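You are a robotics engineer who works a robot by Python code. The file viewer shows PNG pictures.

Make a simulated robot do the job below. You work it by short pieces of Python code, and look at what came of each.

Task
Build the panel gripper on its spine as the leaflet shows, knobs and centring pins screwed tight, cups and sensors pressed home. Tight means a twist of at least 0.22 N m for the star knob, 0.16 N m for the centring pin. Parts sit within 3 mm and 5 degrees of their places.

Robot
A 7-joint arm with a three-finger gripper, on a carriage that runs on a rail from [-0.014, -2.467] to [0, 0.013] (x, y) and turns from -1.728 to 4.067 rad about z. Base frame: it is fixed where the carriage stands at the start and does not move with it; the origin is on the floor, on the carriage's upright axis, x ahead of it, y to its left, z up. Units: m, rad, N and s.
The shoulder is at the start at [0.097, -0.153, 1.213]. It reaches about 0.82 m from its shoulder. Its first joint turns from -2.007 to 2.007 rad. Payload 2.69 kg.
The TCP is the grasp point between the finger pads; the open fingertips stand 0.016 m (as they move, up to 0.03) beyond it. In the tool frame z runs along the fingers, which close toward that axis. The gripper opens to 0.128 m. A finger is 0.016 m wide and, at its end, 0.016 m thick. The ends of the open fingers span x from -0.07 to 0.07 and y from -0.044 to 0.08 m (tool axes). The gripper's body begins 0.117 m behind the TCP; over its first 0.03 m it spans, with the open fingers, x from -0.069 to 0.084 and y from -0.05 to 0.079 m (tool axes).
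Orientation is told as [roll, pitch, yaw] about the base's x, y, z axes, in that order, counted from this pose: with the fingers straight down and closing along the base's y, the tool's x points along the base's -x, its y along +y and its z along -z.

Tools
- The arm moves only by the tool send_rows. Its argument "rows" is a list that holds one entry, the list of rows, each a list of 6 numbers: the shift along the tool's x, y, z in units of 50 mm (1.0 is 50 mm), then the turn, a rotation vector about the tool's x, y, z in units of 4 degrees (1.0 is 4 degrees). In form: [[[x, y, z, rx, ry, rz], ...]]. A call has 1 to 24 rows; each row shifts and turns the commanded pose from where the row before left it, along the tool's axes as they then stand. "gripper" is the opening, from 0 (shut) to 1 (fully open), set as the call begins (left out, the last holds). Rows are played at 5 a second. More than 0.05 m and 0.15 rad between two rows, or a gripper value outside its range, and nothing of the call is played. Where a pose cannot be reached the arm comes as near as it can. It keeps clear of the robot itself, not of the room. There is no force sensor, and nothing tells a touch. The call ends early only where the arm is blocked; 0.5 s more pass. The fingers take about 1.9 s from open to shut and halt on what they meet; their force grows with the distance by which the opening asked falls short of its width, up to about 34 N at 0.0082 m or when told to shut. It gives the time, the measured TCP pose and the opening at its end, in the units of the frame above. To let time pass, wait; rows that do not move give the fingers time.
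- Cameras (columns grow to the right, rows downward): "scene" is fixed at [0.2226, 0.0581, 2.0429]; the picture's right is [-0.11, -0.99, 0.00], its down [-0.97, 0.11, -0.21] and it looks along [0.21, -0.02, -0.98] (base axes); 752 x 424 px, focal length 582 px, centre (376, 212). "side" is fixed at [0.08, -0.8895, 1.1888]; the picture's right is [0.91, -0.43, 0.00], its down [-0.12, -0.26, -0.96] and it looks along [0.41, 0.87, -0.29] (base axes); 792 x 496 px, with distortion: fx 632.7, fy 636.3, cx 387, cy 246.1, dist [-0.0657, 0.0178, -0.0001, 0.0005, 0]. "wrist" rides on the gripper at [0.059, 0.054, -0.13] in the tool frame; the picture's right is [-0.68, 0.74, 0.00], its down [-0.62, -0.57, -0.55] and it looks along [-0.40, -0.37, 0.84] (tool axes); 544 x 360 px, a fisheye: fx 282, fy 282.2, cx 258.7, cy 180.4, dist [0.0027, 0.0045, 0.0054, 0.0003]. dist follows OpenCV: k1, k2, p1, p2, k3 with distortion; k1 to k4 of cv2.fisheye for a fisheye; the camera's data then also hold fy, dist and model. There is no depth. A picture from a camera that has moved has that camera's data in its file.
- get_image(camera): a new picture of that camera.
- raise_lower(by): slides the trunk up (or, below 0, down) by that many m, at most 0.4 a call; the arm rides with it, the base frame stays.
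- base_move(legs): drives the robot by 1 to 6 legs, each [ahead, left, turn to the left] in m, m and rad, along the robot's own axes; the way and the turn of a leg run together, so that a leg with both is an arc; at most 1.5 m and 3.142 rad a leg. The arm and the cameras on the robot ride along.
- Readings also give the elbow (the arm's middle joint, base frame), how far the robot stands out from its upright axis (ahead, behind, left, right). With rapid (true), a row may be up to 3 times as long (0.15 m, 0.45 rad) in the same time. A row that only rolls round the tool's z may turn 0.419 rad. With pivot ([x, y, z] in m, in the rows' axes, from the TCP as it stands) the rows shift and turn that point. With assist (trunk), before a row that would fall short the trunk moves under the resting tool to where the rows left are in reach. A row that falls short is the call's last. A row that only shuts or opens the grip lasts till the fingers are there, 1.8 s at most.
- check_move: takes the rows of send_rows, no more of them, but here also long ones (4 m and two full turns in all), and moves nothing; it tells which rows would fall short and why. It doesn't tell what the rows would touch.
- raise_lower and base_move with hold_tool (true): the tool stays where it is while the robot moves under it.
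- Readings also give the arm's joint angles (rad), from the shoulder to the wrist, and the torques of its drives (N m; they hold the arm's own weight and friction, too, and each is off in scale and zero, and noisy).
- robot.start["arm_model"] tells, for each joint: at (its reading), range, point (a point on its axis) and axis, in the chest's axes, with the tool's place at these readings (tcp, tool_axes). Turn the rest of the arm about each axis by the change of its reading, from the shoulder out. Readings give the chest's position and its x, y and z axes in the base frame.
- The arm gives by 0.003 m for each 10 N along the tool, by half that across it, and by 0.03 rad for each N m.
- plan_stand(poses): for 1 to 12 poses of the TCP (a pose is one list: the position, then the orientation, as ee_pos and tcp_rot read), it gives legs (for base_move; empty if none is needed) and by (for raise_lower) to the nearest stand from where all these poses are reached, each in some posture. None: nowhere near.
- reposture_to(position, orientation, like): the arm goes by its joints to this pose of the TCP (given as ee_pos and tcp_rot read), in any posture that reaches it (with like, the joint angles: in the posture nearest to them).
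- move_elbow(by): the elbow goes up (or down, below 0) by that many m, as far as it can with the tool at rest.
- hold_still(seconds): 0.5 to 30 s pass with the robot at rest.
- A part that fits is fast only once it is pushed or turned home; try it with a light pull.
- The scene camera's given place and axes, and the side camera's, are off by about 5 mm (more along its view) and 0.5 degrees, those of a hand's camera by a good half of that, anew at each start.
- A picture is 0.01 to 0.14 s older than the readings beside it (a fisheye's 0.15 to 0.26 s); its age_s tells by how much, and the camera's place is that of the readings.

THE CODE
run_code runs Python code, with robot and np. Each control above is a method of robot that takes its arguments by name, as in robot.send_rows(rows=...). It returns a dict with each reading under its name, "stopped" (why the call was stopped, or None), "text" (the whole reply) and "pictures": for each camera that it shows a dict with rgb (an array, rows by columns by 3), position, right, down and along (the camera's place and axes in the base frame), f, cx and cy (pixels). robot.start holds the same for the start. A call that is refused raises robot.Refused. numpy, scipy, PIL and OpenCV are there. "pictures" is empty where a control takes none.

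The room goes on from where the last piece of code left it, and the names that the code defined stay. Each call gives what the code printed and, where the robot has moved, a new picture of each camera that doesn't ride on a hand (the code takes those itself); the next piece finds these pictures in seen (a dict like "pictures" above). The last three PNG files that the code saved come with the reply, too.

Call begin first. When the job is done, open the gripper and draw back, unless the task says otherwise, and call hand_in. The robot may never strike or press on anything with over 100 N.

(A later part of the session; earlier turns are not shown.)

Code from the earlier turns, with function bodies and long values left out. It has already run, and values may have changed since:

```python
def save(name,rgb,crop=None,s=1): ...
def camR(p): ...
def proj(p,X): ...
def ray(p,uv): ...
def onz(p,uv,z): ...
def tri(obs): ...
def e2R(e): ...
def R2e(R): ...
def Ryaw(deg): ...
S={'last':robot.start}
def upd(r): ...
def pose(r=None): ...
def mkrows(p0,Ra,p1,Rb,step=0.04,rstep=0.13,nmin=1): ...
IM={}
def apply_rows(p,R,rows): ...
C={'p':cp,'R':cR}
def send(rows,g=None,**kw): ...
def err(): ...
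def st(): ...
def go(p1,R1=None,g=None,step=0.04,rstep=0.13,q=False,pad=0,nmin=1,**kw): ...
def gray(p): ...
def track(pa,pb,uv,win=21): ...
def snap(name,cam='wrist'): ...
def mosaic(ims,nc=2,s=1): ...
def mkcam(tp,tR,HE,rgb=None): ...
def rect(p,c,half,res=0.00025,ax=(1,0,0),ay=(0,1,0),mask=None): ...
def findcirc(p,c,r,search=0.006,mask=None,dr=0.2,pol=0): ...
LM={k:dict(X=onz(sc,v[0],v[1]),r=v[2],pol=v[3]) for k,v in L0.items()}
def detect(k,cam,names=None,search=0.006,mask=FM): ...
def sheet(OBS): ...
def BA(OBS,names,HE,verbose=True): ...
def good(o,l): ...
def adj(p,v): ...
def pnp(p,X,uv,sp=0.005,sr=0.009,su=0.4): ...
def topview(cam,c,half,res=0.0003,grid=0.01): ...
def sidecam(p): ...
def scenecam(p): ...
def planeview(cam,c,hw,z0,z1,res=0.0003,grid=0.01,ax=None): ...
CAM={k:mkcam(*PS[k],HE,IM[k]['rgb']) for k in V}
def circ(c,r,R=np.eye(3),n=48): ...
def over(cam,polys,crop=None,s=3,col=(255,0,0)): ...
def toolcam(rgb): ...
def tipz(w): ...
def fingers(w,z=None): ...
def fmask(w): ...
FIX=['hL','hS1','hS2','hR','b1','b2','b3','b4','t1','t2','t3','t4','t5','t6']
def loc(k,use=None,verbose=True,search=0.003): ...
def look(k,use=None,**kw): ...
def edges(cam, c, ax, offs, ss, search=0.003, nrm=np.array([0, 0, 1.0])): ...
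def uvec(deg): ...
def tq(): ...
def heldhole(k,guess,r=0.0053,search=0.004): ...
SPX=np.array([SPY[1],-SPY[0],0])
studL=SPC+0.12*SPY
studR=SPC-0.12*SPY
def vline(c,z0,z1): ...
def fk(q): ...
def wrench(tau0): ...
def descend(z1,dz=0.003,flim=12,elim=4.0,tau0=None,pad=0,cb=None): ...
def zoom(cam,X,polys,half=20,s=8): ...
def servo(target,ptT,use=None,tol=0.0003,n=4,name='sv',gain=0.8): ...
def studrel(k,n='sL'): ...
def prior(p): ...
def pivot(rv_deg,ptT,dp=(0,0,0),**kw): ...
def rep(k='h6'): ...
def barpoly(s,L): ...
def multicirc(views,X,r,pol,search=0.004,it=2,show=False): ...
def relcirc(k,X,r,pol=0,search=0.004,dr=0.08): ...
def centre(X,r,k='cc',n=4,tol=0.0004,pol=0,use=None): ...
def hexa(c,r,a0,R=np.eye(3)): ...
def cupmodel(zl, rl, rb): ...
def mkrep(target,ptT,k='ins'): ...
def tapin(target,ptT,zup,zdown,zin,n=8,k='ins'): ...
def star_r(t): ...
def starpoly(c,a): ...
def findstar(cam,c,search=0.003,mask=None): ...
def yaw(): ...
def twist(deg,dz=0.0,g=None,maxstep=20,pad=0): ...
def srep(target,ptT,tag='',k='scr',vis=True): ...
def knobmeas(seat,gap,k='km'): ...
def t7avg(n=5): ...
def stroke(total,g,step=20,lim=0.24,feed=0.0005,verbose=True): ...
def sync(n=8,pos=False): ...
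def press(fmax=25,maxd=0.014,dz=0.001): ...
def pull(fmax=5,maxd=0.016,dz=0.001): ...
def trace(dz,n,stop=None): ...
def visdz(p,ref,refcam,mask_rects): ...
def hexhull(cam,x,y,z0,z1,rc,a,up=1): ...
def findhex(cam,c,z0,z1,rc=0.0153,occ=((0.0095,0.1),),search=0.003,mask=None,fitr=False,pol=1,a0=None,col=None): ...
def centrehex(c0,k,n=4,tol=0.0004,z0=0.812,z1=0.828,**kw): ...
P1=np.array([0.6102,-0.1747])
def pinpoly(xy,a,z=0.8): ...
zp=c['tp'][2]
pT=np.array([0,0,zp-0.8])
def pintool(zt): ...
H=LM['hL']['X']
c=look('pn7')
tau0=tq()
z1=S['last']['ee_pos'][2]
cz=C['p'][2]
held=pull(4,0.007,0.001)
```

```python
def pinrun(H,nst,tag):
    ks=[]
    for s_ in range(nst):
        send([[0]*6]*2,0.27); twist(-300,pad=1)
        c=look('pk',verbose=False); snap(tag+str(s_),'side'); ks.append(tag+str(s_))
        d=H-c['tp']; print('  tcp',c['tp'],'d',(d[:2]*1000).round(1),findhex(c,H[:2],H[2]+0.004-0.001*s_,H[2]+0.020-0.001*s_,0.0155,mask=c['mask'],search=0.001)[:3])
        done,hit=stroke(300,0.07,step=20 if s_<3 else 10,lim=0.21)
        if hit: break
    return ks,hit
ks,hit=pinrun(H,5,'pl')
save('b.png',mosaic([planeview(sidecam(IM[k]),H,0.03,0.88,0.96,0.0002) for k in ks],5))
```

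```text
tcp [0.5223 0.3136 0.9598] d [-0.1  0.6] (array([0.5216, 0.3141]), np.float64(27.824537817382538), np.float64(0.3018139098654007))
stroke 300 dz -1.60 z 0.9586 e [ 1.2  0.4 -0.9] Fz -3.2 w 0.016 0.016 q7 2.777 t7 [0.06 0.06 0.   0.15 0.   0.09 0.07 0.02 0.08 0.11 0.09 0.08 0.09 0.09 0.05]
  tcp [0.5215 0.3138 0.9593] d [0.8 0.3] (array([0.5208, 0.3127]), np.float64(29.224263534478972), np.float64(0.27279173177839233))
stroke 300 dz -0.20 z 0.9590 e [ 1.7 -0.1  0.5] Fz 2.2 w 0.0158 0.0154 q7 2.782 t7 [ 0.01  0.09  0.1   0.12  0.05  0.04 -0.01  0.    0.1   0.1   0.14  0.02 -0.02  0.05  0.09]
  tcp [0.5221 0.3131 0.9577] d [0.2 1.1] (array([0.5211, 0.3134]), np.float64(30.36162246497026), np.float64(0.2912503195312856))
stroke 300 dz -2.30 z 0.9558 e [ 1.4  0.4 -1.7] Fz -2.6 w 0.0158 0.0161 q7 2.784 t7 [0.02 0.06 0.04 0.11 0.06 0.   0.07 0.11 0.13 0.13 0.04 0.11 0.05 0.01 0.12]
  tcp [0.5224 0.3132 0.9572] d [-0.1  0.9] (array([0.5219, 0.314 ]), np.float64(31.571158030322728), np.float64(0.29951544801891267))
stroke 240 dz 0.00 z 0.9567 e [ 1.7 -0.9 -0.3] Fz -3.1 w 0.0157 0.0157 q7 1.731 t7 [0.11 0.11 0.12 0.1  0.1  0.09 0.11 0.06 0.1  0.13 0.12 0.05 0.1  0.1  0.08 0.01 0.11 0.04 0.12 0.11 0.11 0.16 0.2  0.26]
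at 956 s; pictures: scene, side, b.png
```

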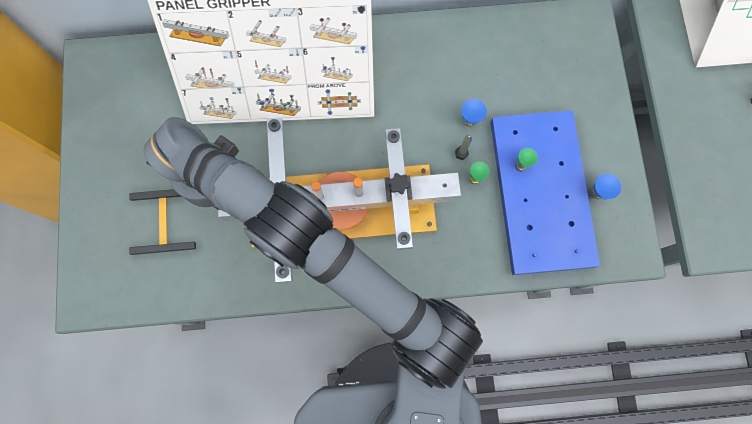

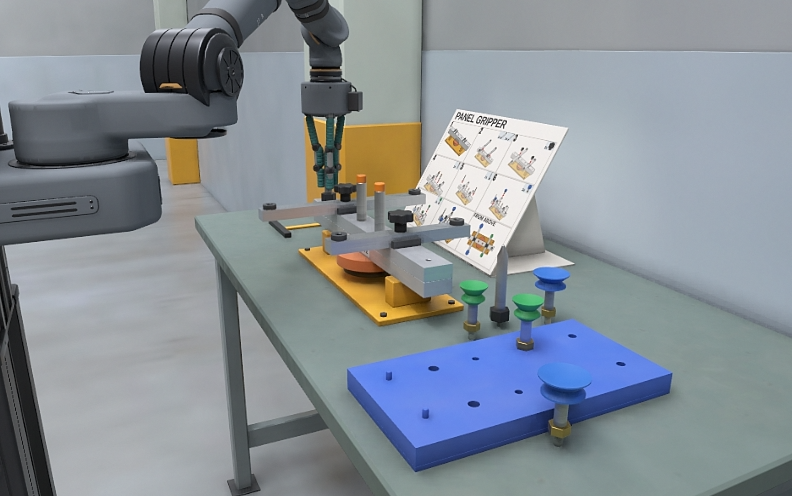

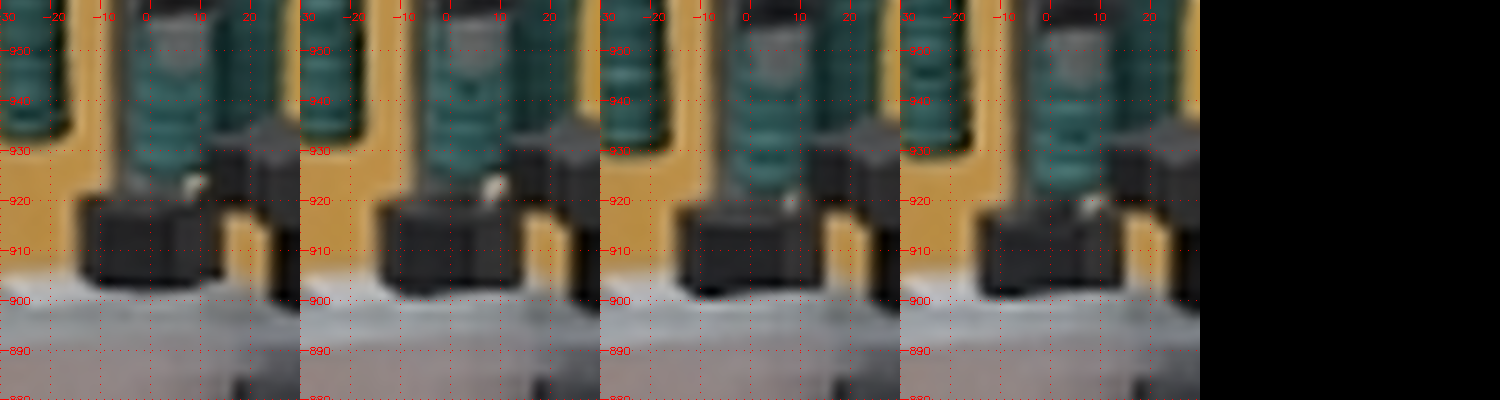

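```python
def hexang(H,k='pk'):
    c=look(k,verbose=False); r=findhex(c,H[:2],H[2]+0.0005,H[2]+0.0165,0.0155,mask=c['mask'],search=0.001); return r
def pintight(H,target=0.355):
    send([[0]*6]*2,0.3); twist(-120,pad=1); idle=[]
    for i in range(4): twist(3); idle.append(tq()[6])
    r1=hexang(H); print('idle',np.mean(idle),r1)
    send([[0]*6]*3,0.0); T=[]
    for i in range(25):
        twist(3); T.append(tq()[6]); print('t7',tq()[6],'az %.2f'%err()[1][2],end=' | ')
        if len(T)>=3 and np.mean(T[-3:])>target or T[-1]>0.5: break
    send([[0]*6]*2,0.3); r2=hexang(H); print('\nturned',(r1[1]-r2[1])%60,'asked',3*len(T),r2)
    return r2
r2=pintight(H)
go(np.r_[C['p'][:2],1.075],step=0.012,pad=1); snap('ks','side')
save('a.png',over(CAM['pk'],pinpoly(r2[0],r2[1],H[2]-0.0115),(180,60,360,300),4))
save('b.png',planeview(sidecam(IM['ks']),H,0.04,0.88,1.03,0.0002))
```

```text
idle 0.057499999999999996 (array([0.5232, 0.3134]), np.float64(41.24198744187162), np.float64(0.31062141916395947), 0.0155)
t7 0.33 az 0.24 | t7 0.28 az -0.14 | t7 0.31 az 0.34 | t7 0.24 az 0.13 | t7 0.23 az -0.14 | t7 0.32 az -0.18 | t7 0.35 az 0.36 | t7 0.41 az 0.21 | 
turned 11.362114328958281 asked 24 (array([0.5225, 0.314 ]), np.float64(29.87987311291334), np.float64(0.32751032655328005), 0.0155)
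t970 p [0.5201 0.3141 1.0756] rot [-0.1 -0.1 13.6] w 0.0387 e [-0.  -0.2  0.6] [-0.03 -0.12 -0.36] q [ 0.03 -0.84  0.66  1.14 -0.47  1.6   0.1 ]
at 970 s; pictures: scene, side, a.png, b.png
```

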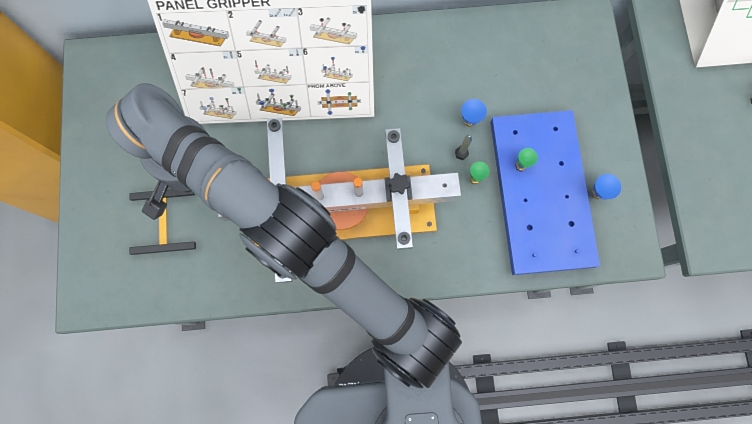

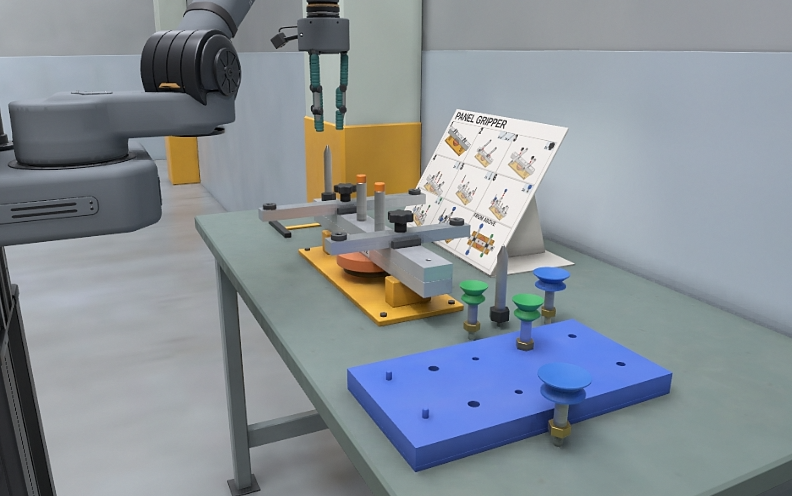

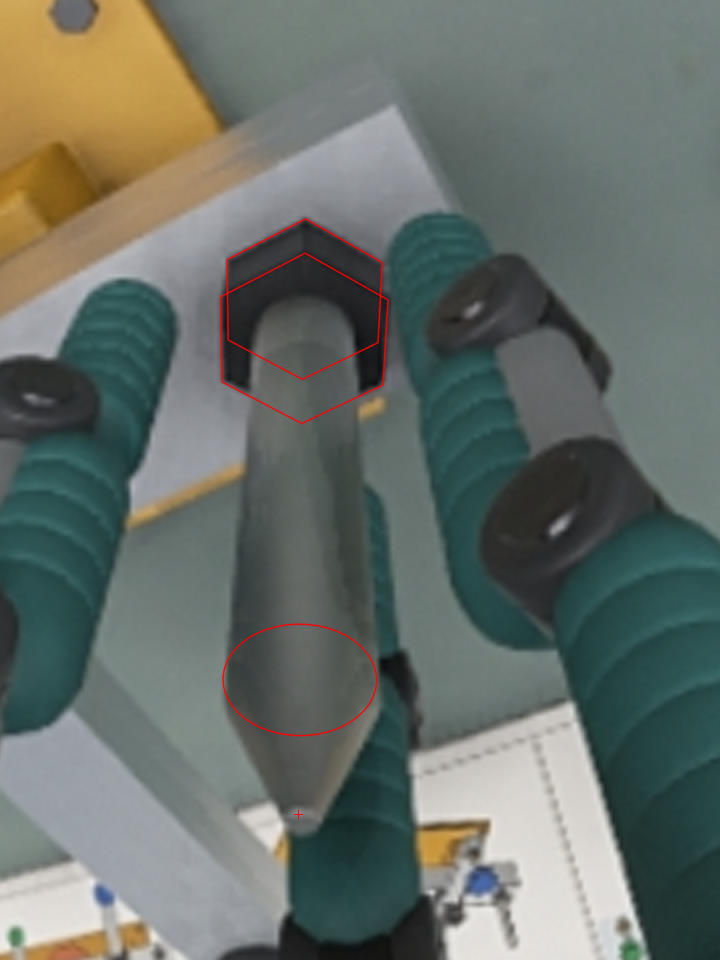

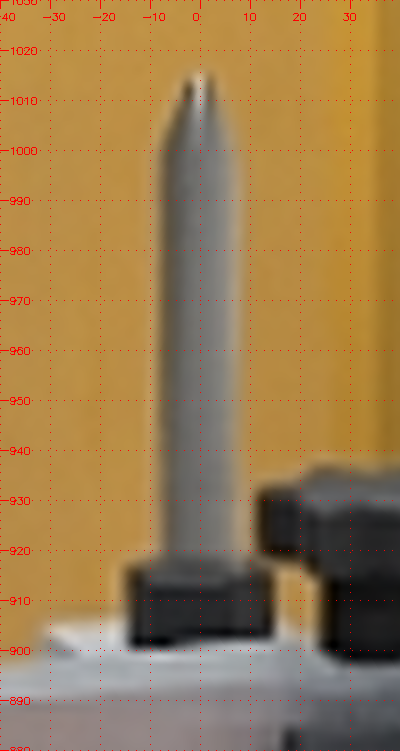

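```python
def hextight(H,a,target=0.36,yaw0=30):
    y=yaw0+((a-120-yaw0+30)%60-30)
    go(np.r_[C['p'][:2],C['p'][2]],y,g=0.36,q=True)
    go(np.r_[C['p'][:2],0.96],step=0.012,pad=2,q=True)
    centrehex(H[:2],'pk',n=3,z0=H[2]+0.0005,z1=H[2]+0.0165,search=0.001)
    dz=CAM['pk']['tp'][2]-C['p'][2]
    go(np.r_[C['p'][:2],0.9335-dz],step=0.008,pad=2)
    d,xy,a1=centrehex(H[:2],'pk',n=3,z0=H[2]+0.0005,z1=H[2]+0.0165,search=0.001)
    twist((yaw()+120-a1+30)%60-30-4); idle=[]
    for i in range(2): twist(2); idle.append(tq()[6])
    for g in [0.24,0.19,0.1]: send([[0]*6]*3,g)
    print('idle',idle,'w',S['last']['grip_width'],'t7',tq()[6]); T=[]
    for i in range(20):
        twist(2); T.append(tq()[6]); print('t7',tq()[6],'az %.2f'%err()[1][2],end=' | ')
        if len(T)>=4 and np.mean(T[-4:])>target or T[-1]>0.52: break
    send([[0]*6]*2,0.36); r2=hexang(H); print('\nturned',(a1-r2[1])%60,'asked',2*len(T),r2)
    return r2
r2=hextight(H,r2[1])
save('a.png',over(CAM['pk'],pinpoly(r2[0],r2[1],H[2]-0.0115),(150,60,390,360),3))
```

```text
hex [0.5222 0.3139] a 29.6 s 0.29 d [-0.5   0.18] z 0.9605
  hex [0.5224 0.3142] a 30.5 s 0.29 d [0.88 0.28] z 0.9606
  hex [0.5226 0.3141] a 30.0 s 0.29 d [ 0.38 -0.81] z 0.9603
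t977 p [0.5197 0.3154 0.933 ] rot [-0.1 -0.1 29.3] w 0.0453 e [-0.7  0.8 -0.2] [-0.02 -0.08 -0.54] q [ 0.15 -0.99  0.91  1.31 -0.29  1.08  0.04]
  hex [0.5226 0.3142] a 30.7 s 0.26 d [2.52 0.41] z 0.9327
  hex [0.5225 0.3142] a 30.4 s 0.25 d [-1.   -1.06] z 0.9325
  hex [0.5224 0.3142] a 30.3 s 0.25 d [0.72 0.06] z 0.9326
idle [np.float64(0.06), np.float64(0.09)] w 0.031 t7 0.25
t7 0.35 az 0.21 | t7 1.04 az 1.58 | 
turned 1.6148746187175291 asked 4 (array([0.5223, 0.314 ]), np.float64(28.70697799927622), np.float64(0.2561903315769563), 0.0155)
at 985 s; pictures: scene, side, a.png
```

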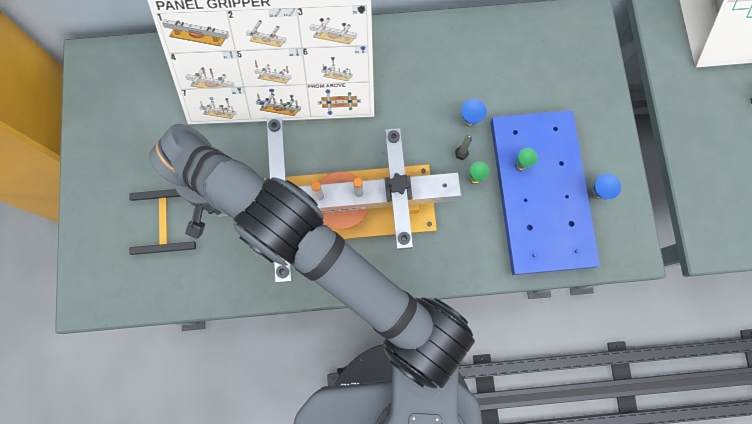

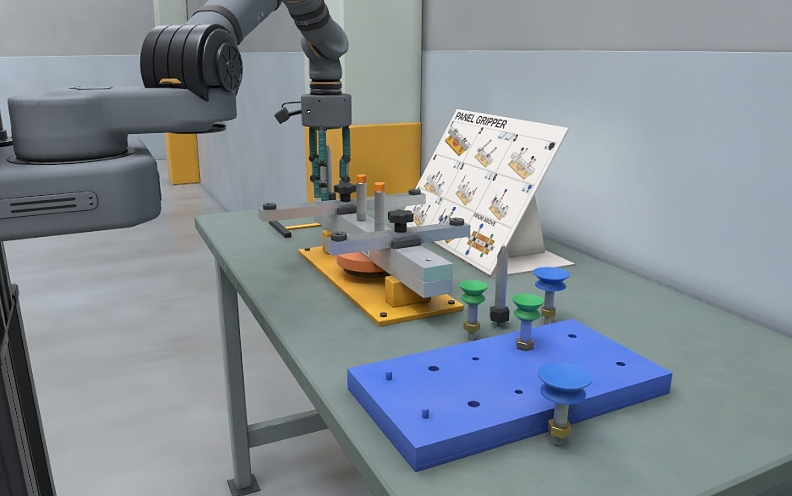

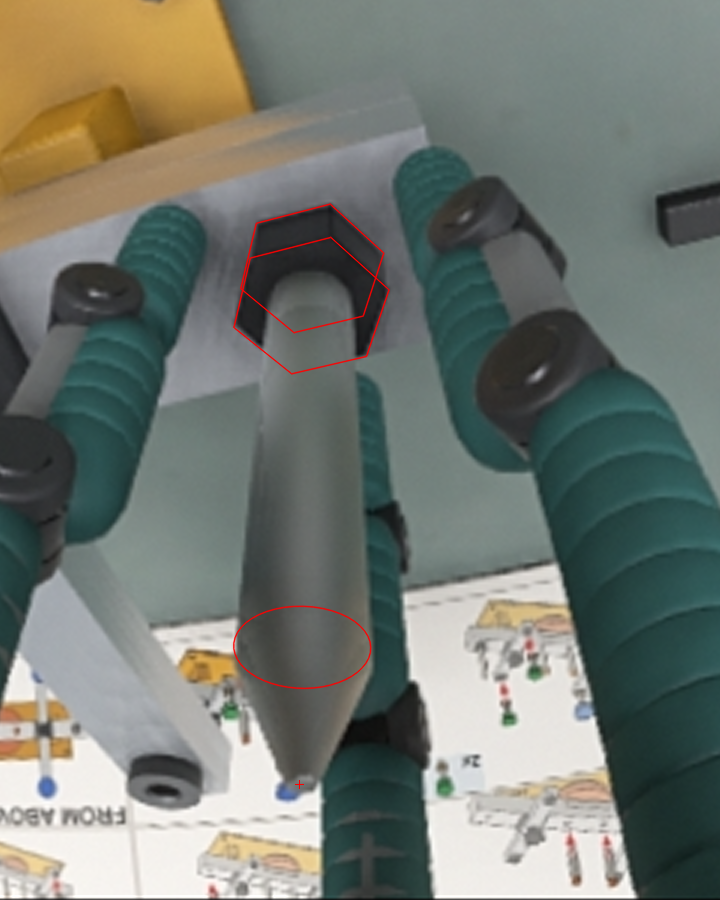

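```python
go(np.r_[C['p'][:2],1.075],step=0.012,q=True); FIX.remove('hL')
go([0.56,0.05,1.075],60,q=True); go([*P1,1.04],60,pad=1); go([*P1,0.97],step=0.02,g=0.32,pad=2)
d,xy,a=centrehex(P1,'pn1',n=3,tol=0.0008)
assert d is not None and np.linalg.norm(xy-P1)<0.002
go(np.r_[C['p'][:2],0.92],step=0.012,pad=2)
d,xy,a=centrehex(P1,'pn2',n=3,tol=0.0008)
save('a.png',mosaic([over(CAM[k],pinpoly(xy,a)+[np.r_[xy,0.869]+P@C['R'].T for P in fingers(0.041)],(100,40,420,320),2.5) for k in ['pn1','pn2']],2))
```

```text
t992 p [ 0.6096 -0.1744  1.0397] rot [ 0.1  0.2 59.5] w 0.0461 e [-0.6  0.3 -0.3] [-0.09  0.19 -0.47] q [ 0.72 -0.56  0.69  1.28 -0.39  1.39 -1.6 ]
t993 p [ 0.6116 -0.1734  0.9697] rot [ 0.   0.2 59.5] w 0.041 e [ 1.4  1.3 -0.3] [-0.15  0.09 -0.47] q [ 0.78 -0.64  0.81  1.35 -0.32  1.15 -1.49]
  hex [ 0.6104 -0.1747] a 3.0 s 0.23 d [-0.75  0.25] z 0.9688
t994 p [ 0.6084 -0.1743  0.9209] rot [ 0.   0.2 59.5] w 0.041 e [-1.8  0.4  0.9] [-0.15  0.09 -0.47] q [ 0.8  -0.66  0.9   1.4  -0.26  0.99 -1.44]
  hex [ 0.6104 -0.1747] a 4.5 s 0.24 d [2.42 0.95] z 0.9205
  hex [ 0.6104 -0.1748] a 4.1 s 0.23 d [0.04 0.22] z 0.9206
at 995 s; pictures: scene, side, a.png
```

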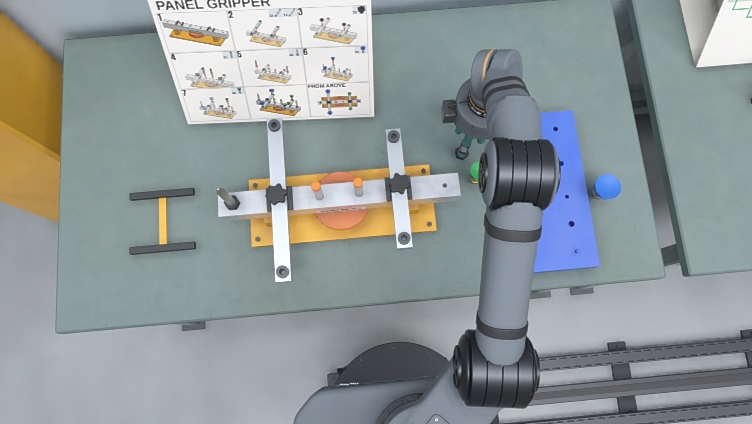

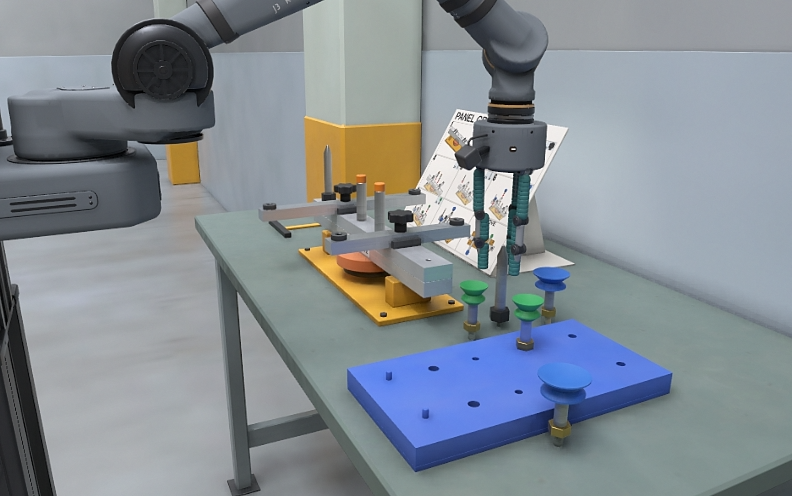

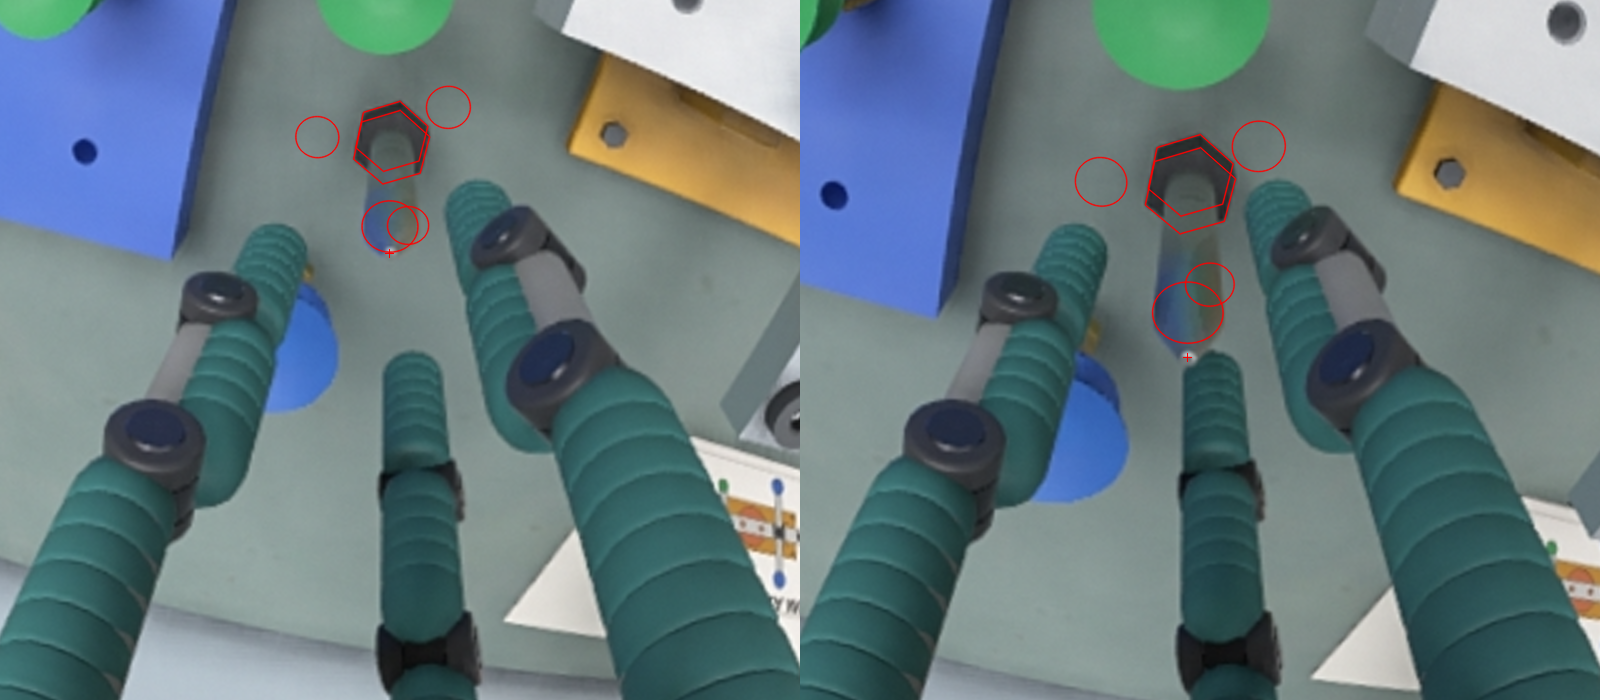

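```python
go(np.r_[C['p'][:2],0.869],step=0.008,pad=2)
d,xy,a=centrehex(P1,'pn3',n=5)
assert d is not None and np.linalg.norm(d)<0.0013
for g in [0.2,0.15,0.11,0.0]:
    send([[0]*6]*3,g)
st(); c=look('pn4'); zp=c['tp'][2]
go(C['p']+[0,0,0.03],step=0.006,pad=1); c=look('pn5')
pT=np.array([0,0,zp-0.8]); print(pT)
H=LM['hR']['X']
go(np.r_[C['p'][:2],1.01],step=0.015,q=True)
go([H[0],H[1],1.01],135,step=0.02,pad=2); c=look('pn6')
go([H[0],H[1],0.973],step=0.012,pad=2)
c=servo(H,pT,n=6,gain=0.7); c=look('pn7'); tau0=tq()
ok=descend(0.954,0.0015,tau0=tau0,flim=4.5,elim=5,cb=mkrep(H,pT))
save('a.png',mosaic([over(toolcam(IM[k]['rgb']),pintool(pT[2]),(180,60,360,300),3) for k in ['pn4','pn6','ins']],3))
```

```text
t997 p [ 0.6101 -0.1744  0.8677] rot [ 0.1  0.2 59.5] w 0.041 e [-1.9 -0.4 -1.3] [-0.09  0.19 -0.47] q [ 0.8  -0.66  1.02  1.39 -0.22  0.86 -1.4 ]
  hex [ 0.6103 -0.1743] a 3.0 s 0.24 d [ 0.44 -0.46] z 0.8675
  hex [ 0.6103 -0.1744] a 4.2 s 0.24 d [0.26 0.6 ] z 0.8676
  hex [ 0.6103 -0.1744] a 3.8 s 0.24 d [0.31 0.5 ] z 0.8675
  hex [ 0.6102 -0.1744] a 4.1 s 0.25 d [-0.88 -0.53] z 0.8686
  hex [ 0.6104 -0.1744] a 4.3 s 0.25 d [0.29 0.57] z 0.8686
t1004 p [ 0.6102 -0.1742  0.8671] rot [ 0.   0.2 59.5] w 0.0159 e [-1.9 -0.3 -1.9] [-0.15  0.09 -0.47] q [ 0.8  -0.66  1.02  1.39 -0.23  0.86 -1.4 ]
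pn4 tcp [ 0.6102 -0.1749  0.8685] rot [ 0.03  0.13 59.51] d_cmd [-1.9 -1.  -0.5] ['hR', 't1'] [0. 0.]
t1006 p [ 0.6105 -0.1737  0.8985] rot [ 0.1  0.2 59.5] w 0.0159 e [-1.6  0.2 -0.5] [-0.09  0.19 -0.47] q [ 0.79 -0.65  0.95  1.4  -0.25  0.93 -1.42]
pn5 tcp [ 0.6109 -0.1749  0.8983] rot [ 0.09  0.19 59.51] d_cmd [-1.2 -1.  -0.7] ['b3', 't1', 't2', 't4'] [0.1 0.1 0.1 0. ]
[0.     0.     0.0685]
t1010 p [ 0.5171 -0.1148  1.0094] rot [  0.   -0.1 134.7] w 0.0159 e [-2.3  1.1 -0.6] [ 0.08  0.08 -0.3 ] q [ 0.95 -0.98  0.49  1.78 -0.27  1.01 -2.59]
pn6 tcp [ 0.5185 -0.1156  1.0098] rot [  0.02  -0.04 134.79] d_cmd [-0.8  0.3 -0.2] ['hR', 'b3'] [0. 0.]
t1012 p [ 0.5187 -0.1138  0.9713] rot [  0.    0.  134.6] w 0.0159 e [-0.7  2.1 -1.7] [ 0.    0.   -0.41] q [ 0.96 -1.    0.57  1.83 -0.23  0.87 -2.54]
  servo [ 0.52 -1.22  0.  ] z 0.9030 [  0.    -0.05 134.58]
  servo [1.51 0.22 0.  ] z 0.9038 [  0.04  -0.08 134.65]
  servo [0.25 0.7  0.  ] z 0.9042 [  0.05  -0.11 134.66]
  servo [-0.75 -0.6   0.  ] z 0.9046 [  0.01  -0.13 134.6 ]
  servo [-0.18  0.22  0.  ] z 0.9046 [ -0.02  -0.09 134.69]
pn7 tcp [ 0.5196 -0.1163  0.9731] rot [ -0.02  -0.09 134.69] d_cmd [-0.8  0.3  0.1] ['b3', 'b4'] [0.1 0.2]
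z 0.9715 e [-2.2  0.9  0.5] a [ 0.1  0.1 -0.4] F [-0.8 -0.4  1.5] Mz -0.01 w 0.0159
      rel [-0.57  0.11  3.87]
z 0.9700 e [-2.7  1.5  0.2] a [ 0.1  0.1 -0.4] F [-0.6 -0.5  0.5] Mz -0.01 w 0.0159
      rel [-0.33  0.18  1.84]
z 0.9685 e [-3.   0.8  0.4] a [ 0.1  0.1 -0.4] F [-0.4 -0.2  0.8] Mz 0.04 w 0.0159
      rel [-1.31 -0.15  0.72]
z 0.9670 e [-1.5  0.5  0.9] a [ 0.1  0.1 -0.3] F [-0.3 -0.1  1.4] Mz 0.01 w 0.0159
      rel [-0.37 -0.27 -0.27]
z 0.9655 e [-1.6  1.5  0.4] a [ 0.1  0.1 -0.3] F [-0.4 -0.2  0.4] Mz -0.01 w 0.0159
      rel [ 0.15 -0.18 -2.29]
z 0.9640 e [-0.9  0.6 -0.2] a [ 0.1  0.1 -0.4] F [-0.4  0.4  0.5] Mz -0.01 w 0.0159
      rel [ 0.59 -0.14 -5.05]
z 0.9625 e [-1.2  1.7 -0.2] a [ 0.1 -0.1 -0.3] F [ 2.4 -1.   0.3] Mz -0.03 w 0.0159
      rel [ 0.37 -0.42 -6.02]
z 0.9610 e [-1.2  1.7  1.3] a [ 0.1 -0.1 -0.3] F [2.4 0.  5.6] Mz -0.07 w 0.0159
      rel [ 0.31 -0.4  -6.07]
contact
at 1019 s; pictures: scene, side, a.png
```

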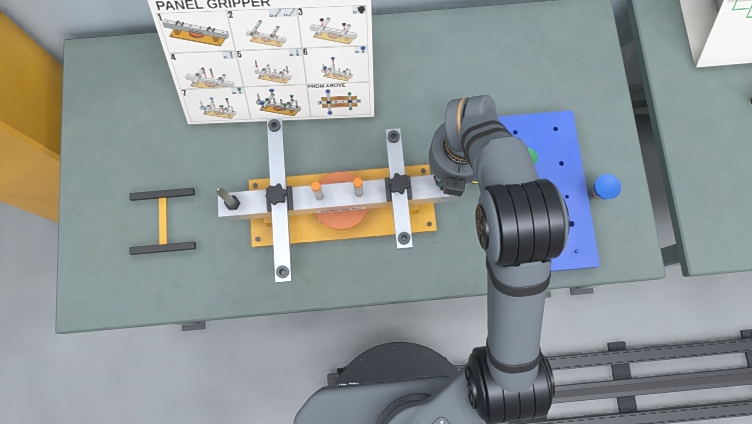

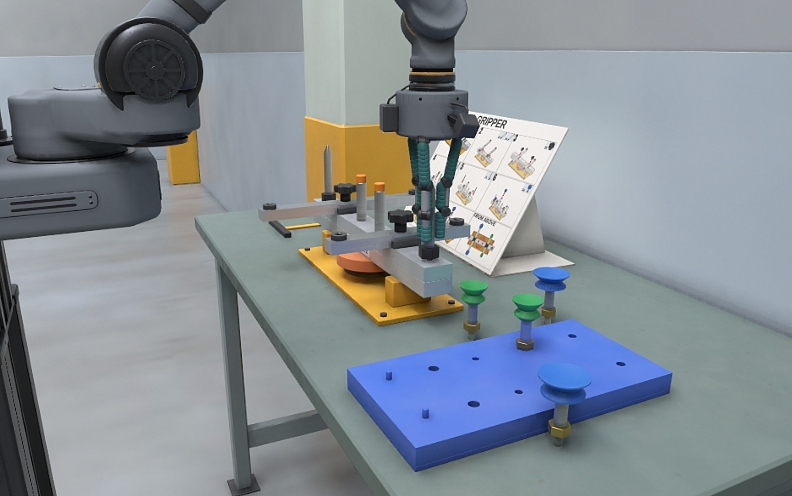

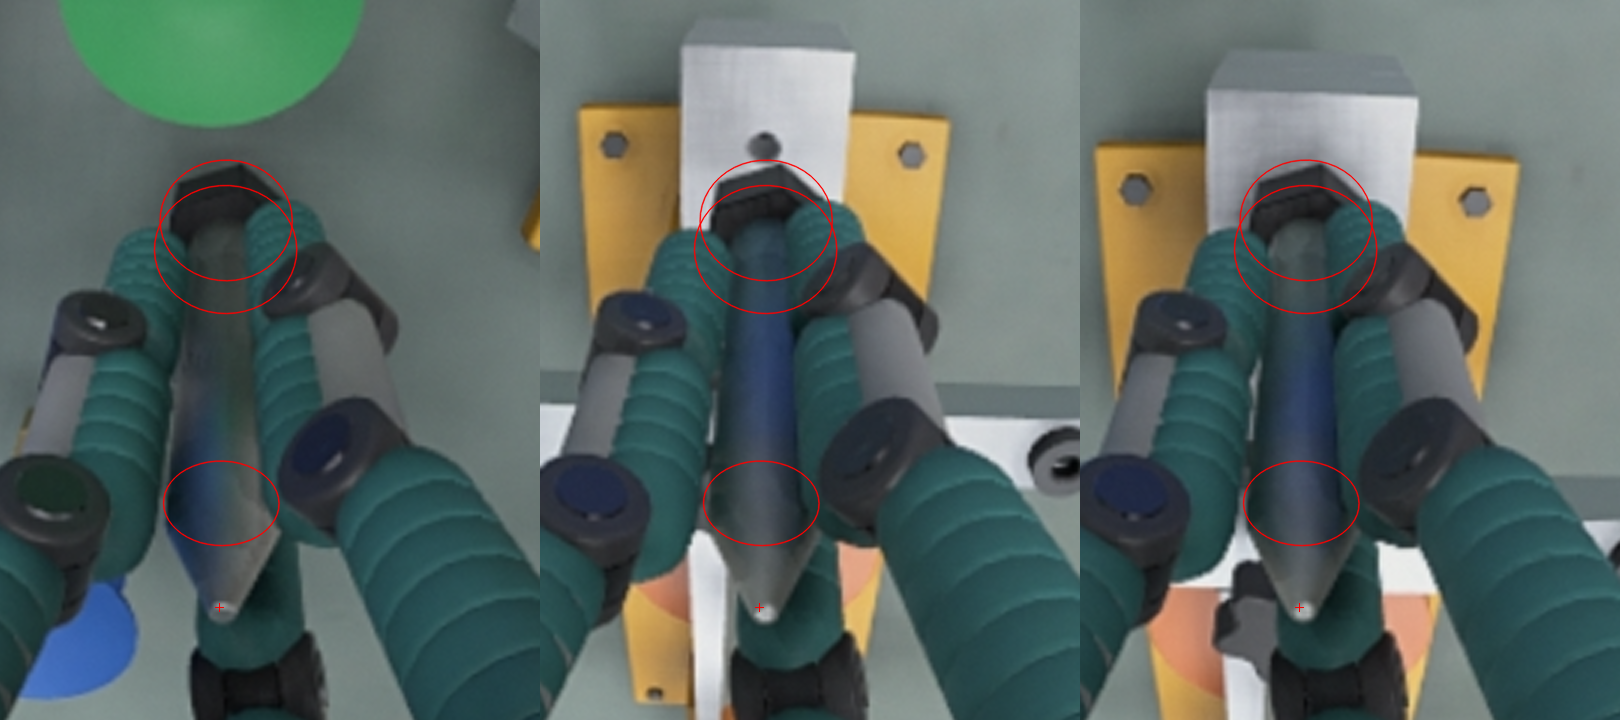

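```python
FIX.remove('hR')
done,hit=stroke(300,None,lim=0.22)
z1=S['last']['ee_pos'][2]; cz=C['p'][2]
held=pull(4,0.007,0.001); print('held',held,'moved',S['last']['ee_pos'][2]-z1)
assert held and not hit and abs(S['last']['ee_pos'][2]-z1)<0.0012
go(np.r_[C['p'][:2],cz+0.0005],q=True,step=0.003); print(wrench(tau0))
ks,hit=pinrun(H,5,'pr')
save('b.png',mosaic([planeview(sidecam(IM[k]),H,0.03,0.88,0.96,0.0002) for k in ks],5))
```

```text
stroke 300 dz -2.50 z 0.9598 e [-1.6  1.7 -0.2] Fz 7.5 w 0.0159 0.0155 q7 2.676 t7 [0.08 0.08 0.13 0.11 0.06 0.04 0.08 0.   0.06 0.14 0.06 0.05 0.09 0.1  0.02]
  up cz 0.9610 z 0.9598 ez -1.2 F [ 2.9 -0.2  4.2]
  up cz 0.9620 z 0.9598 ez -2.2 F [3.2 0.  1.7]
  up cz 0.9630 z 0.9598 ez -3.2 F [ 3.5 -0.1 -1.5]
  up cz 0.9640 z 0.9599 ez -4.1 F [ 3.7  1.5 -4.7]
held True moved 9.999999999998899e-05
[ 1.344   0.3041  5.3522 -0.0638]
  tcp [ 0.5196 -0.117   0.9609] d [-0.2  1.1] (array([ 0.5191, -0.1156]), np.float64(19.26664003777057), np.float64(0.3119524564690299))
stroke 300 dz -3.10 z 0.9582 e [-0.4  0.9 -1.3] Fz 4.8 w 0.0156 0.0156 q7 2.665 t7 [ 0.12 -0.02 -0.01  0.13  0.14  0.1   0.1   0.07  0.1   0.07  0.06  0.07  0.08  0.06  0.01]
  tcp [ 0.5205 -0.1179  0.9601] d [-1.1  1.9] (array([ 0.5198, -0.1163]), np.float64(20.55721414949017), np.float64(0.31363904753730604))
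stroke 300 dz -1.50 z 0.9586 e [-1.4  0.9  0.1] Fz 9.5 w 0.0157 0.0157 q7 2.665 t7 [-0.01  0.01  0.04  0.02 -0.02  0.09  0.1   0.07  0.1   0.1   0.12  0.15  0.1   0.1   0.1 ]
  tcp [ 0.5208 -0.1148  0.9581] d [-1.4 -1.1] (array([ 0.5207, -0.1149]), np.float64(25.10012959386217), np.float64(0.3026844410022524))
stroke 300 dz -0.90 z 0.9566 e [-1.5  0.4 -0.9] Fz 4.5 w 0.0161 0.0161 q7 2.676 t7 [0.17 0.15 0.11 0.12 0.09 0.05 0.12 0.11 0.12 0.   0.04 0.07 0.09 0.   0.  ]
  tcp [ 0.5202 -0.116   0.9575] d [-0.9  0. ] (array([ 0.5201, -0.1159]), np.float64(20.274260018419703), np.float64(0.3231655676346698))
stroke 260 dz 0.60 z 0.9573 e [-2.2  1.   0.8] Fz 1.2 w 0.0155 0.016 q7 1.967 t7 [0.15 0.12 0.1  0.07 0.07 0.13 0.08 0.08 0.1  0.01 0.13 0.09 0.11 0.11 0.08 0.05 0.07 0.08 0.04 0.06 0.07 0.11 0.09 0.16 0.19 0.22]
at 1101 s; pictures: scene, side, b.png
```

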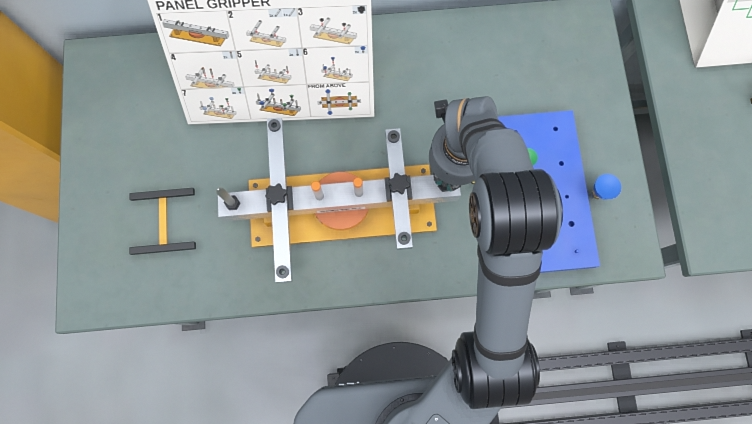

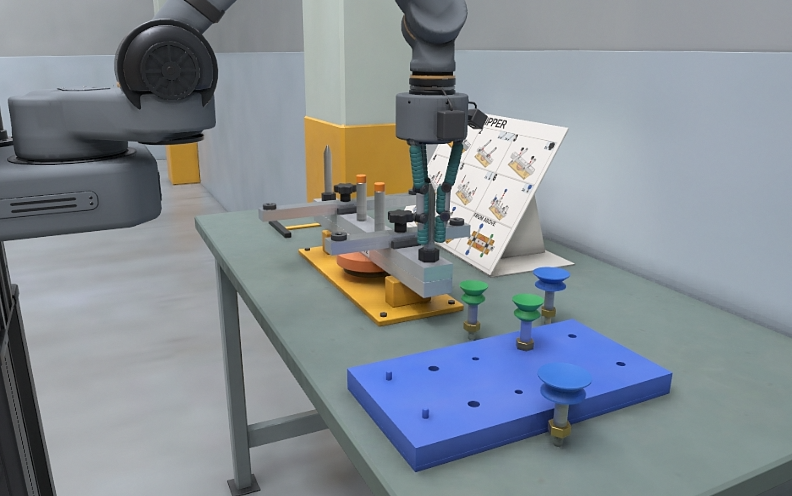

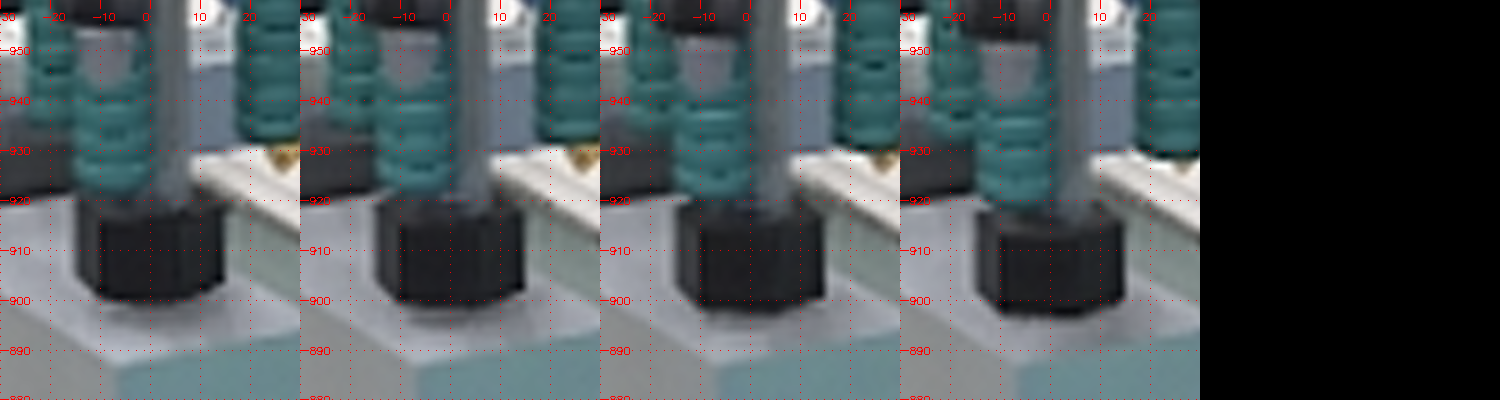

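```python
send([[0]*6]*2,0.3); twist(-150,pad=1); idle=[]
for i in range(4): twist(3); idle.append(tq()[6])
r1=hexang(H); print('idle',np.mean(idle),r1)
for b in range(5):
    send([[0]*6]*3,0.0); T=[]
    for i in range(4):
        twist(4); T.append(tq()[6])
        if T[-1]>0.55: break
    send([[0]*6]*2,0.3); r2=hexang(H); dt=(r1[1]-r2[1]+10)%60-10
    print('t7',T,'turned %.1f of'%dt,4*len(T)); r1=r2
    if dt<4: break
snap('ks','side')
save('a.png',over(CAM['pk'],pinpoly(r2[0],r2[1],H[2]-0.0115),(180,60,360,300),3))
```

```text
idle 0.060000000000000005 (array([ 0.519 , -0.1173]), np.float64(30.6373266402759), np.float64(0.35701602949923655), 0.0155)
t7 [np.float64(0.34), np.float64(0.32), np.float64(0.26), np.float64(0.24)] turned 4.2 of 16
t7 [np.float64(0.27), np.float64(0.26), np.float64(0.31), np.float64(0.37)] turned 7.5 of 16
t7 [np.float64(0.43), np.float64(0.4), np.float64(0.37), np.float64(0.38)] turned -1.3 of 16
at 1120 s; pictures: scene, side, a.png
```

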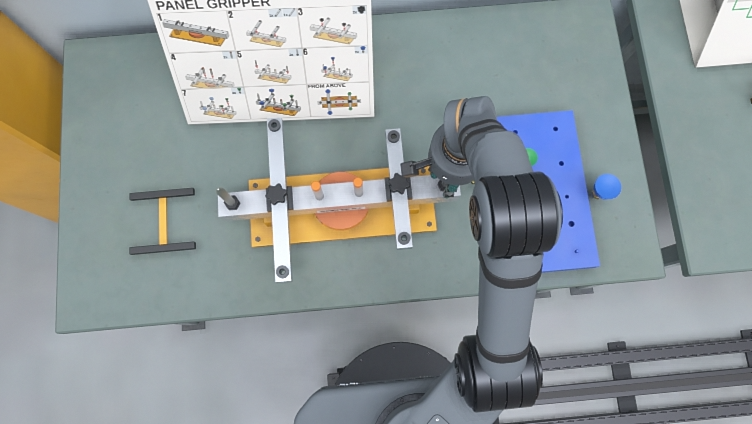

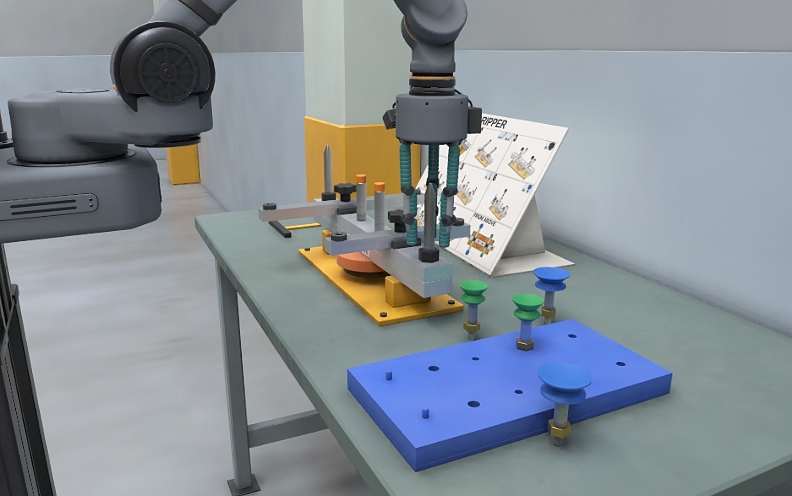

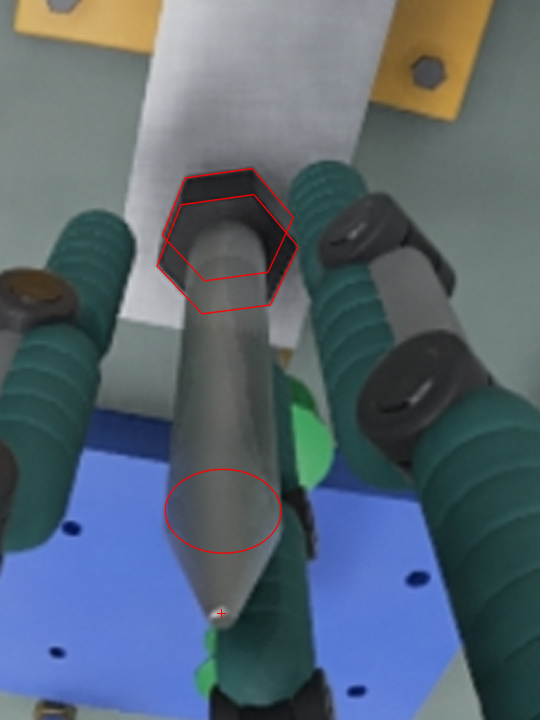

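```python
go(np.r_[C['p'][:2],1.07],step=0.012,q=True); go([0.56,-0.06,1.07],0,g=0.9,pad=2)
r=upd(robot.raise_lower(by=0.09)); C['p']=C['p']+[0,0,0.09]; print(r['chest position']); send([[0]*6]*3); st()
SK={'Bf':studL+0.15*SPX,'Bn':studL-0.15*SPX,'Gf':studR+0.105*SPX,'Gn':studR-0.105*SPX}
for k in SK: SK[k]=SK[k]+[0,0,0.029]
SV={k:[] for k in SK}
plan=[('Gf',(0.63,-0.04),-45),('Gf',(0.64,-0.03),45),('Gf',(0.63,0.0),125),('Gn',(0.42,0.0),125),('Gn',(0.43,-0.02),40),('Gn',(0.42,-0.04),-50),('Bn',(0.38,0.19),-50),('Bn',(0.39,0.21),40),('Bn',(0.38,0.22),130),('Bf',(0.66,0.22),130),('Bf',(0.67,0.21),40),('Bf',(0.66,0.19),-45)]
E=[]
for i,(k,xy,y) in enumerate(plan):
    go([*xy,1.065],y,pad=3); n='so%d'%i; look(n); SV[k].append(n); E.append(CAM[n]['tp']-C['p'])
print(np.mean(E,0))
save('a.png',mosaic([zoom(CAM[n],SK[k],[circ(SK[k],0.0128),circ(SK[k],0.0058)],25,6) for k in SK for n in SV[k]],6))
```

```text
t1124 p [ 0.5579 -0.0598  1.0696] rot [ 0.3 -0.1 -0.2] w 0.1147 e [-2.1  0.2 -0.4] [ 0.29 -0.06 -0.23] q [ 0.72 -0.83  0.44  1.57 -0.37  1.32 -0.26]
[0.0003, 0.0003, 1.2656]
t1127 p [ 0.5568 -0.0595  1.1625] rot [ 0.2 -0.1 -0.4] w 0.1147 e [-3.2  0.5  2.5] [ 0.23 -0.12 -0.4 ] q [ 0.73 -0.84  0.45  1.56 -0.37  1.33 -0.25]
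t1129 p [ 0.6278 -0.0404  1.0656] rot [ -0.1   0.2 -45.6] w 0.1147 e [-2.2 -0.4  0.6] [ 0.08  0.24 -0.61] q [ 0.58 -0.69  0.77  1.39 -0.31  1.15  0.58]
so0 tcp [ 0.6272 -0.0411  1.0662] rot [ -0.15   0.24 -45.53] d_cmd [-2.8 -1.1  1.2] ['b3'] [0.1]
t1132 p [ 0.6371 -0.031   1.0657] rot [-0.1  0.  44.4] w 0.1147 e [-2.9 -1.   0.7] [-0.08 -0.08 -0.6 ] q [ 0.6  -0.74  0.82  1.29 -0.34  1.21 -0.98]
so1 tcp [ 0.6378 -0.031   1.0659] rot [-0.09  0.03 44.52] d_cmd [-2.2 -1.   0.9] [] []
t1135 p [0.6293 0.0012 1.0667] rot [  0.1  -0.1 124.5] w 0.1147 e [-0.7  1.2  1.7] [ 0.01  0.08 -0.5 ] q [ 0.59 -0.79  0.8   1.33 -0.32  1.19 -2.3 ]
so2 tcp [0.629  0.0004 1.0672] rot [  0.03  -0.1  124.55] d_cmd [-1.   0.4  2.2] ['b3', 's1'] [0.1 0.1]
t1137 p [0.4182 0.0035 1.0676] rot [  0.1  -0.1 124.4] w 0.1147 e [-1.8  3.5  2.6] [ 0.01  0.08 -0.55] q [ 0.96 -1.42  0.38  2.16 -0.18  0.7  -1.9 ]
so3 tcp [0.4183 0.0024 1.0675] rot [  0.05  -0.13 124.4 ] d_cmd [-1.7  2.4  2.5] ['b4', 's1', 's2'] [0.2 0.  0.1]
t1140 p [ 0.4261 -0.0176  1.0653] rot [ 0.3  0.1 39.6] w 0.1147 e [-3.9  2.4  0.3] [ 0.18  0.23 -0.41] q [ 1.01 -1.4   0.4   2.13 -0.18  0.71 -0.5 ]
so4 tcp [ 0.4272 -0.0189  1.0659] rot [ 0.25  0.01 39.58] d_cmd [-2.8  1.1  0.9] ['b4', 's2'] [0.1 0.1]
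t1144 p [ 0.4173 -0.0386  1.065 ] rot [  0.    0.  -50.5] w 0.1147 e [-2.7  1.4  0. ] [-0.   -0.   -0.53] q [ 1.04 -1.38  0.36  2.19 -0.18  0.69  1.04]
so5 tcp [ 0.4173 -0.0392  1.0654] rot [ -0.05  -0.03 -50.54] d_cmd [-2.7  0.8  0.4] ['b4'] [0.1]
t1146 p [0.3776 0.1913 1.0641] rot [ -0.1  -0.1 -50.4] w 0.1147 e [-2.4  1.3 -0.9] [-0.12 -0.03 -0.42] q [ 0.57 -1.55  0.46  2.   -0.21  0.79  1.66]
so6 tcp [0.3775 0.191  1.0641] rot [ -0.08  -0.09 -50.43] d_cmd [-2.5  1.  -0.9] [] []
t1149 p [0.3887 0.2132 1.0672] rot [-0.2  0.1 39.5] w 0.1147 e [-1.3  3.2  2.2] [-0.17 -0.07 -0.52] q [ 0.51 -1.49  0.5   1.93 -0.22  0.83  0.08]
so7 tcp [0.3898 0.2126 1.067 ] rot [-0.14  0.06 39.58] d_cmd [-0.2  2.6  2. ] ['b2', 's1', 's2'] [0.1 0.1 0.2]
t1152 p [0.3776 0.2221 1.0664] rot [ -0.1   0.2 129.5] w 0.1147 e [-2.4  2.1  1.4] [-0.1  -0.15 -0.45] q [ 0.42 -1.44  0.47  1.99 -0.21  0.79 -1.44]
so8 tcp [0.3788 0.2221 1.0667] rot [ -0.07   0.14 129.54] d_cmd [-1.2  2.1  1.7] ['s1'] [0.]
t1154 p [0.6584 0.2215 1.0648] rot [  0.1   0.2 129.5] w 0.1147 e [-1.6  1.5 -0.2] [-0.17 -0.07 -0.45] q [ 0.02 -0.49  1.01  0.89 -0.43  1.47 -2.21]
so9 tcp [0.658  0.2212 1.0652] rot [  0.08   0.11 129.54] d_cmd [-2.   1.2  0.2] ['s1'] [0.1]
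t1158 p [0.6687 0.2101 1.067 ] rot [-0.4  0.  39.5] w 0.1147 e [-1.3  0.1  2. ] [-0.31 -0.26 -0.47] q [-0.01 -0.43  1.03  0.85 -0.44  1.5  -0.69]
so10 tcp [0.6687 0.2096 1.0671] rot [-0.32 -0.04 39.53] d_cmd [-1.3 -0.4  2.1] ['b1'] [0.]
t1161 p [0.6585 0.1889 1.066 ] rot [  0.2  -0.1 -45.6] w 0.1147 e [-1.5 -1.1  1. ] [ 0.08 -0.16 -0.61] q [ 0.01 -0.42  0.94  1.04 -0.39  1.37  0.82]
so11 tcp [0.6585 0.1888 1.0658] rot [  0.14  -0.08 -45.6 ] d_cmd [-1.5 -1.2  0.8] ['b1'] [0.1]
[-0.0018  0.0007  0.0012]
at 1161 s; pictures: scene, side, a.png
```

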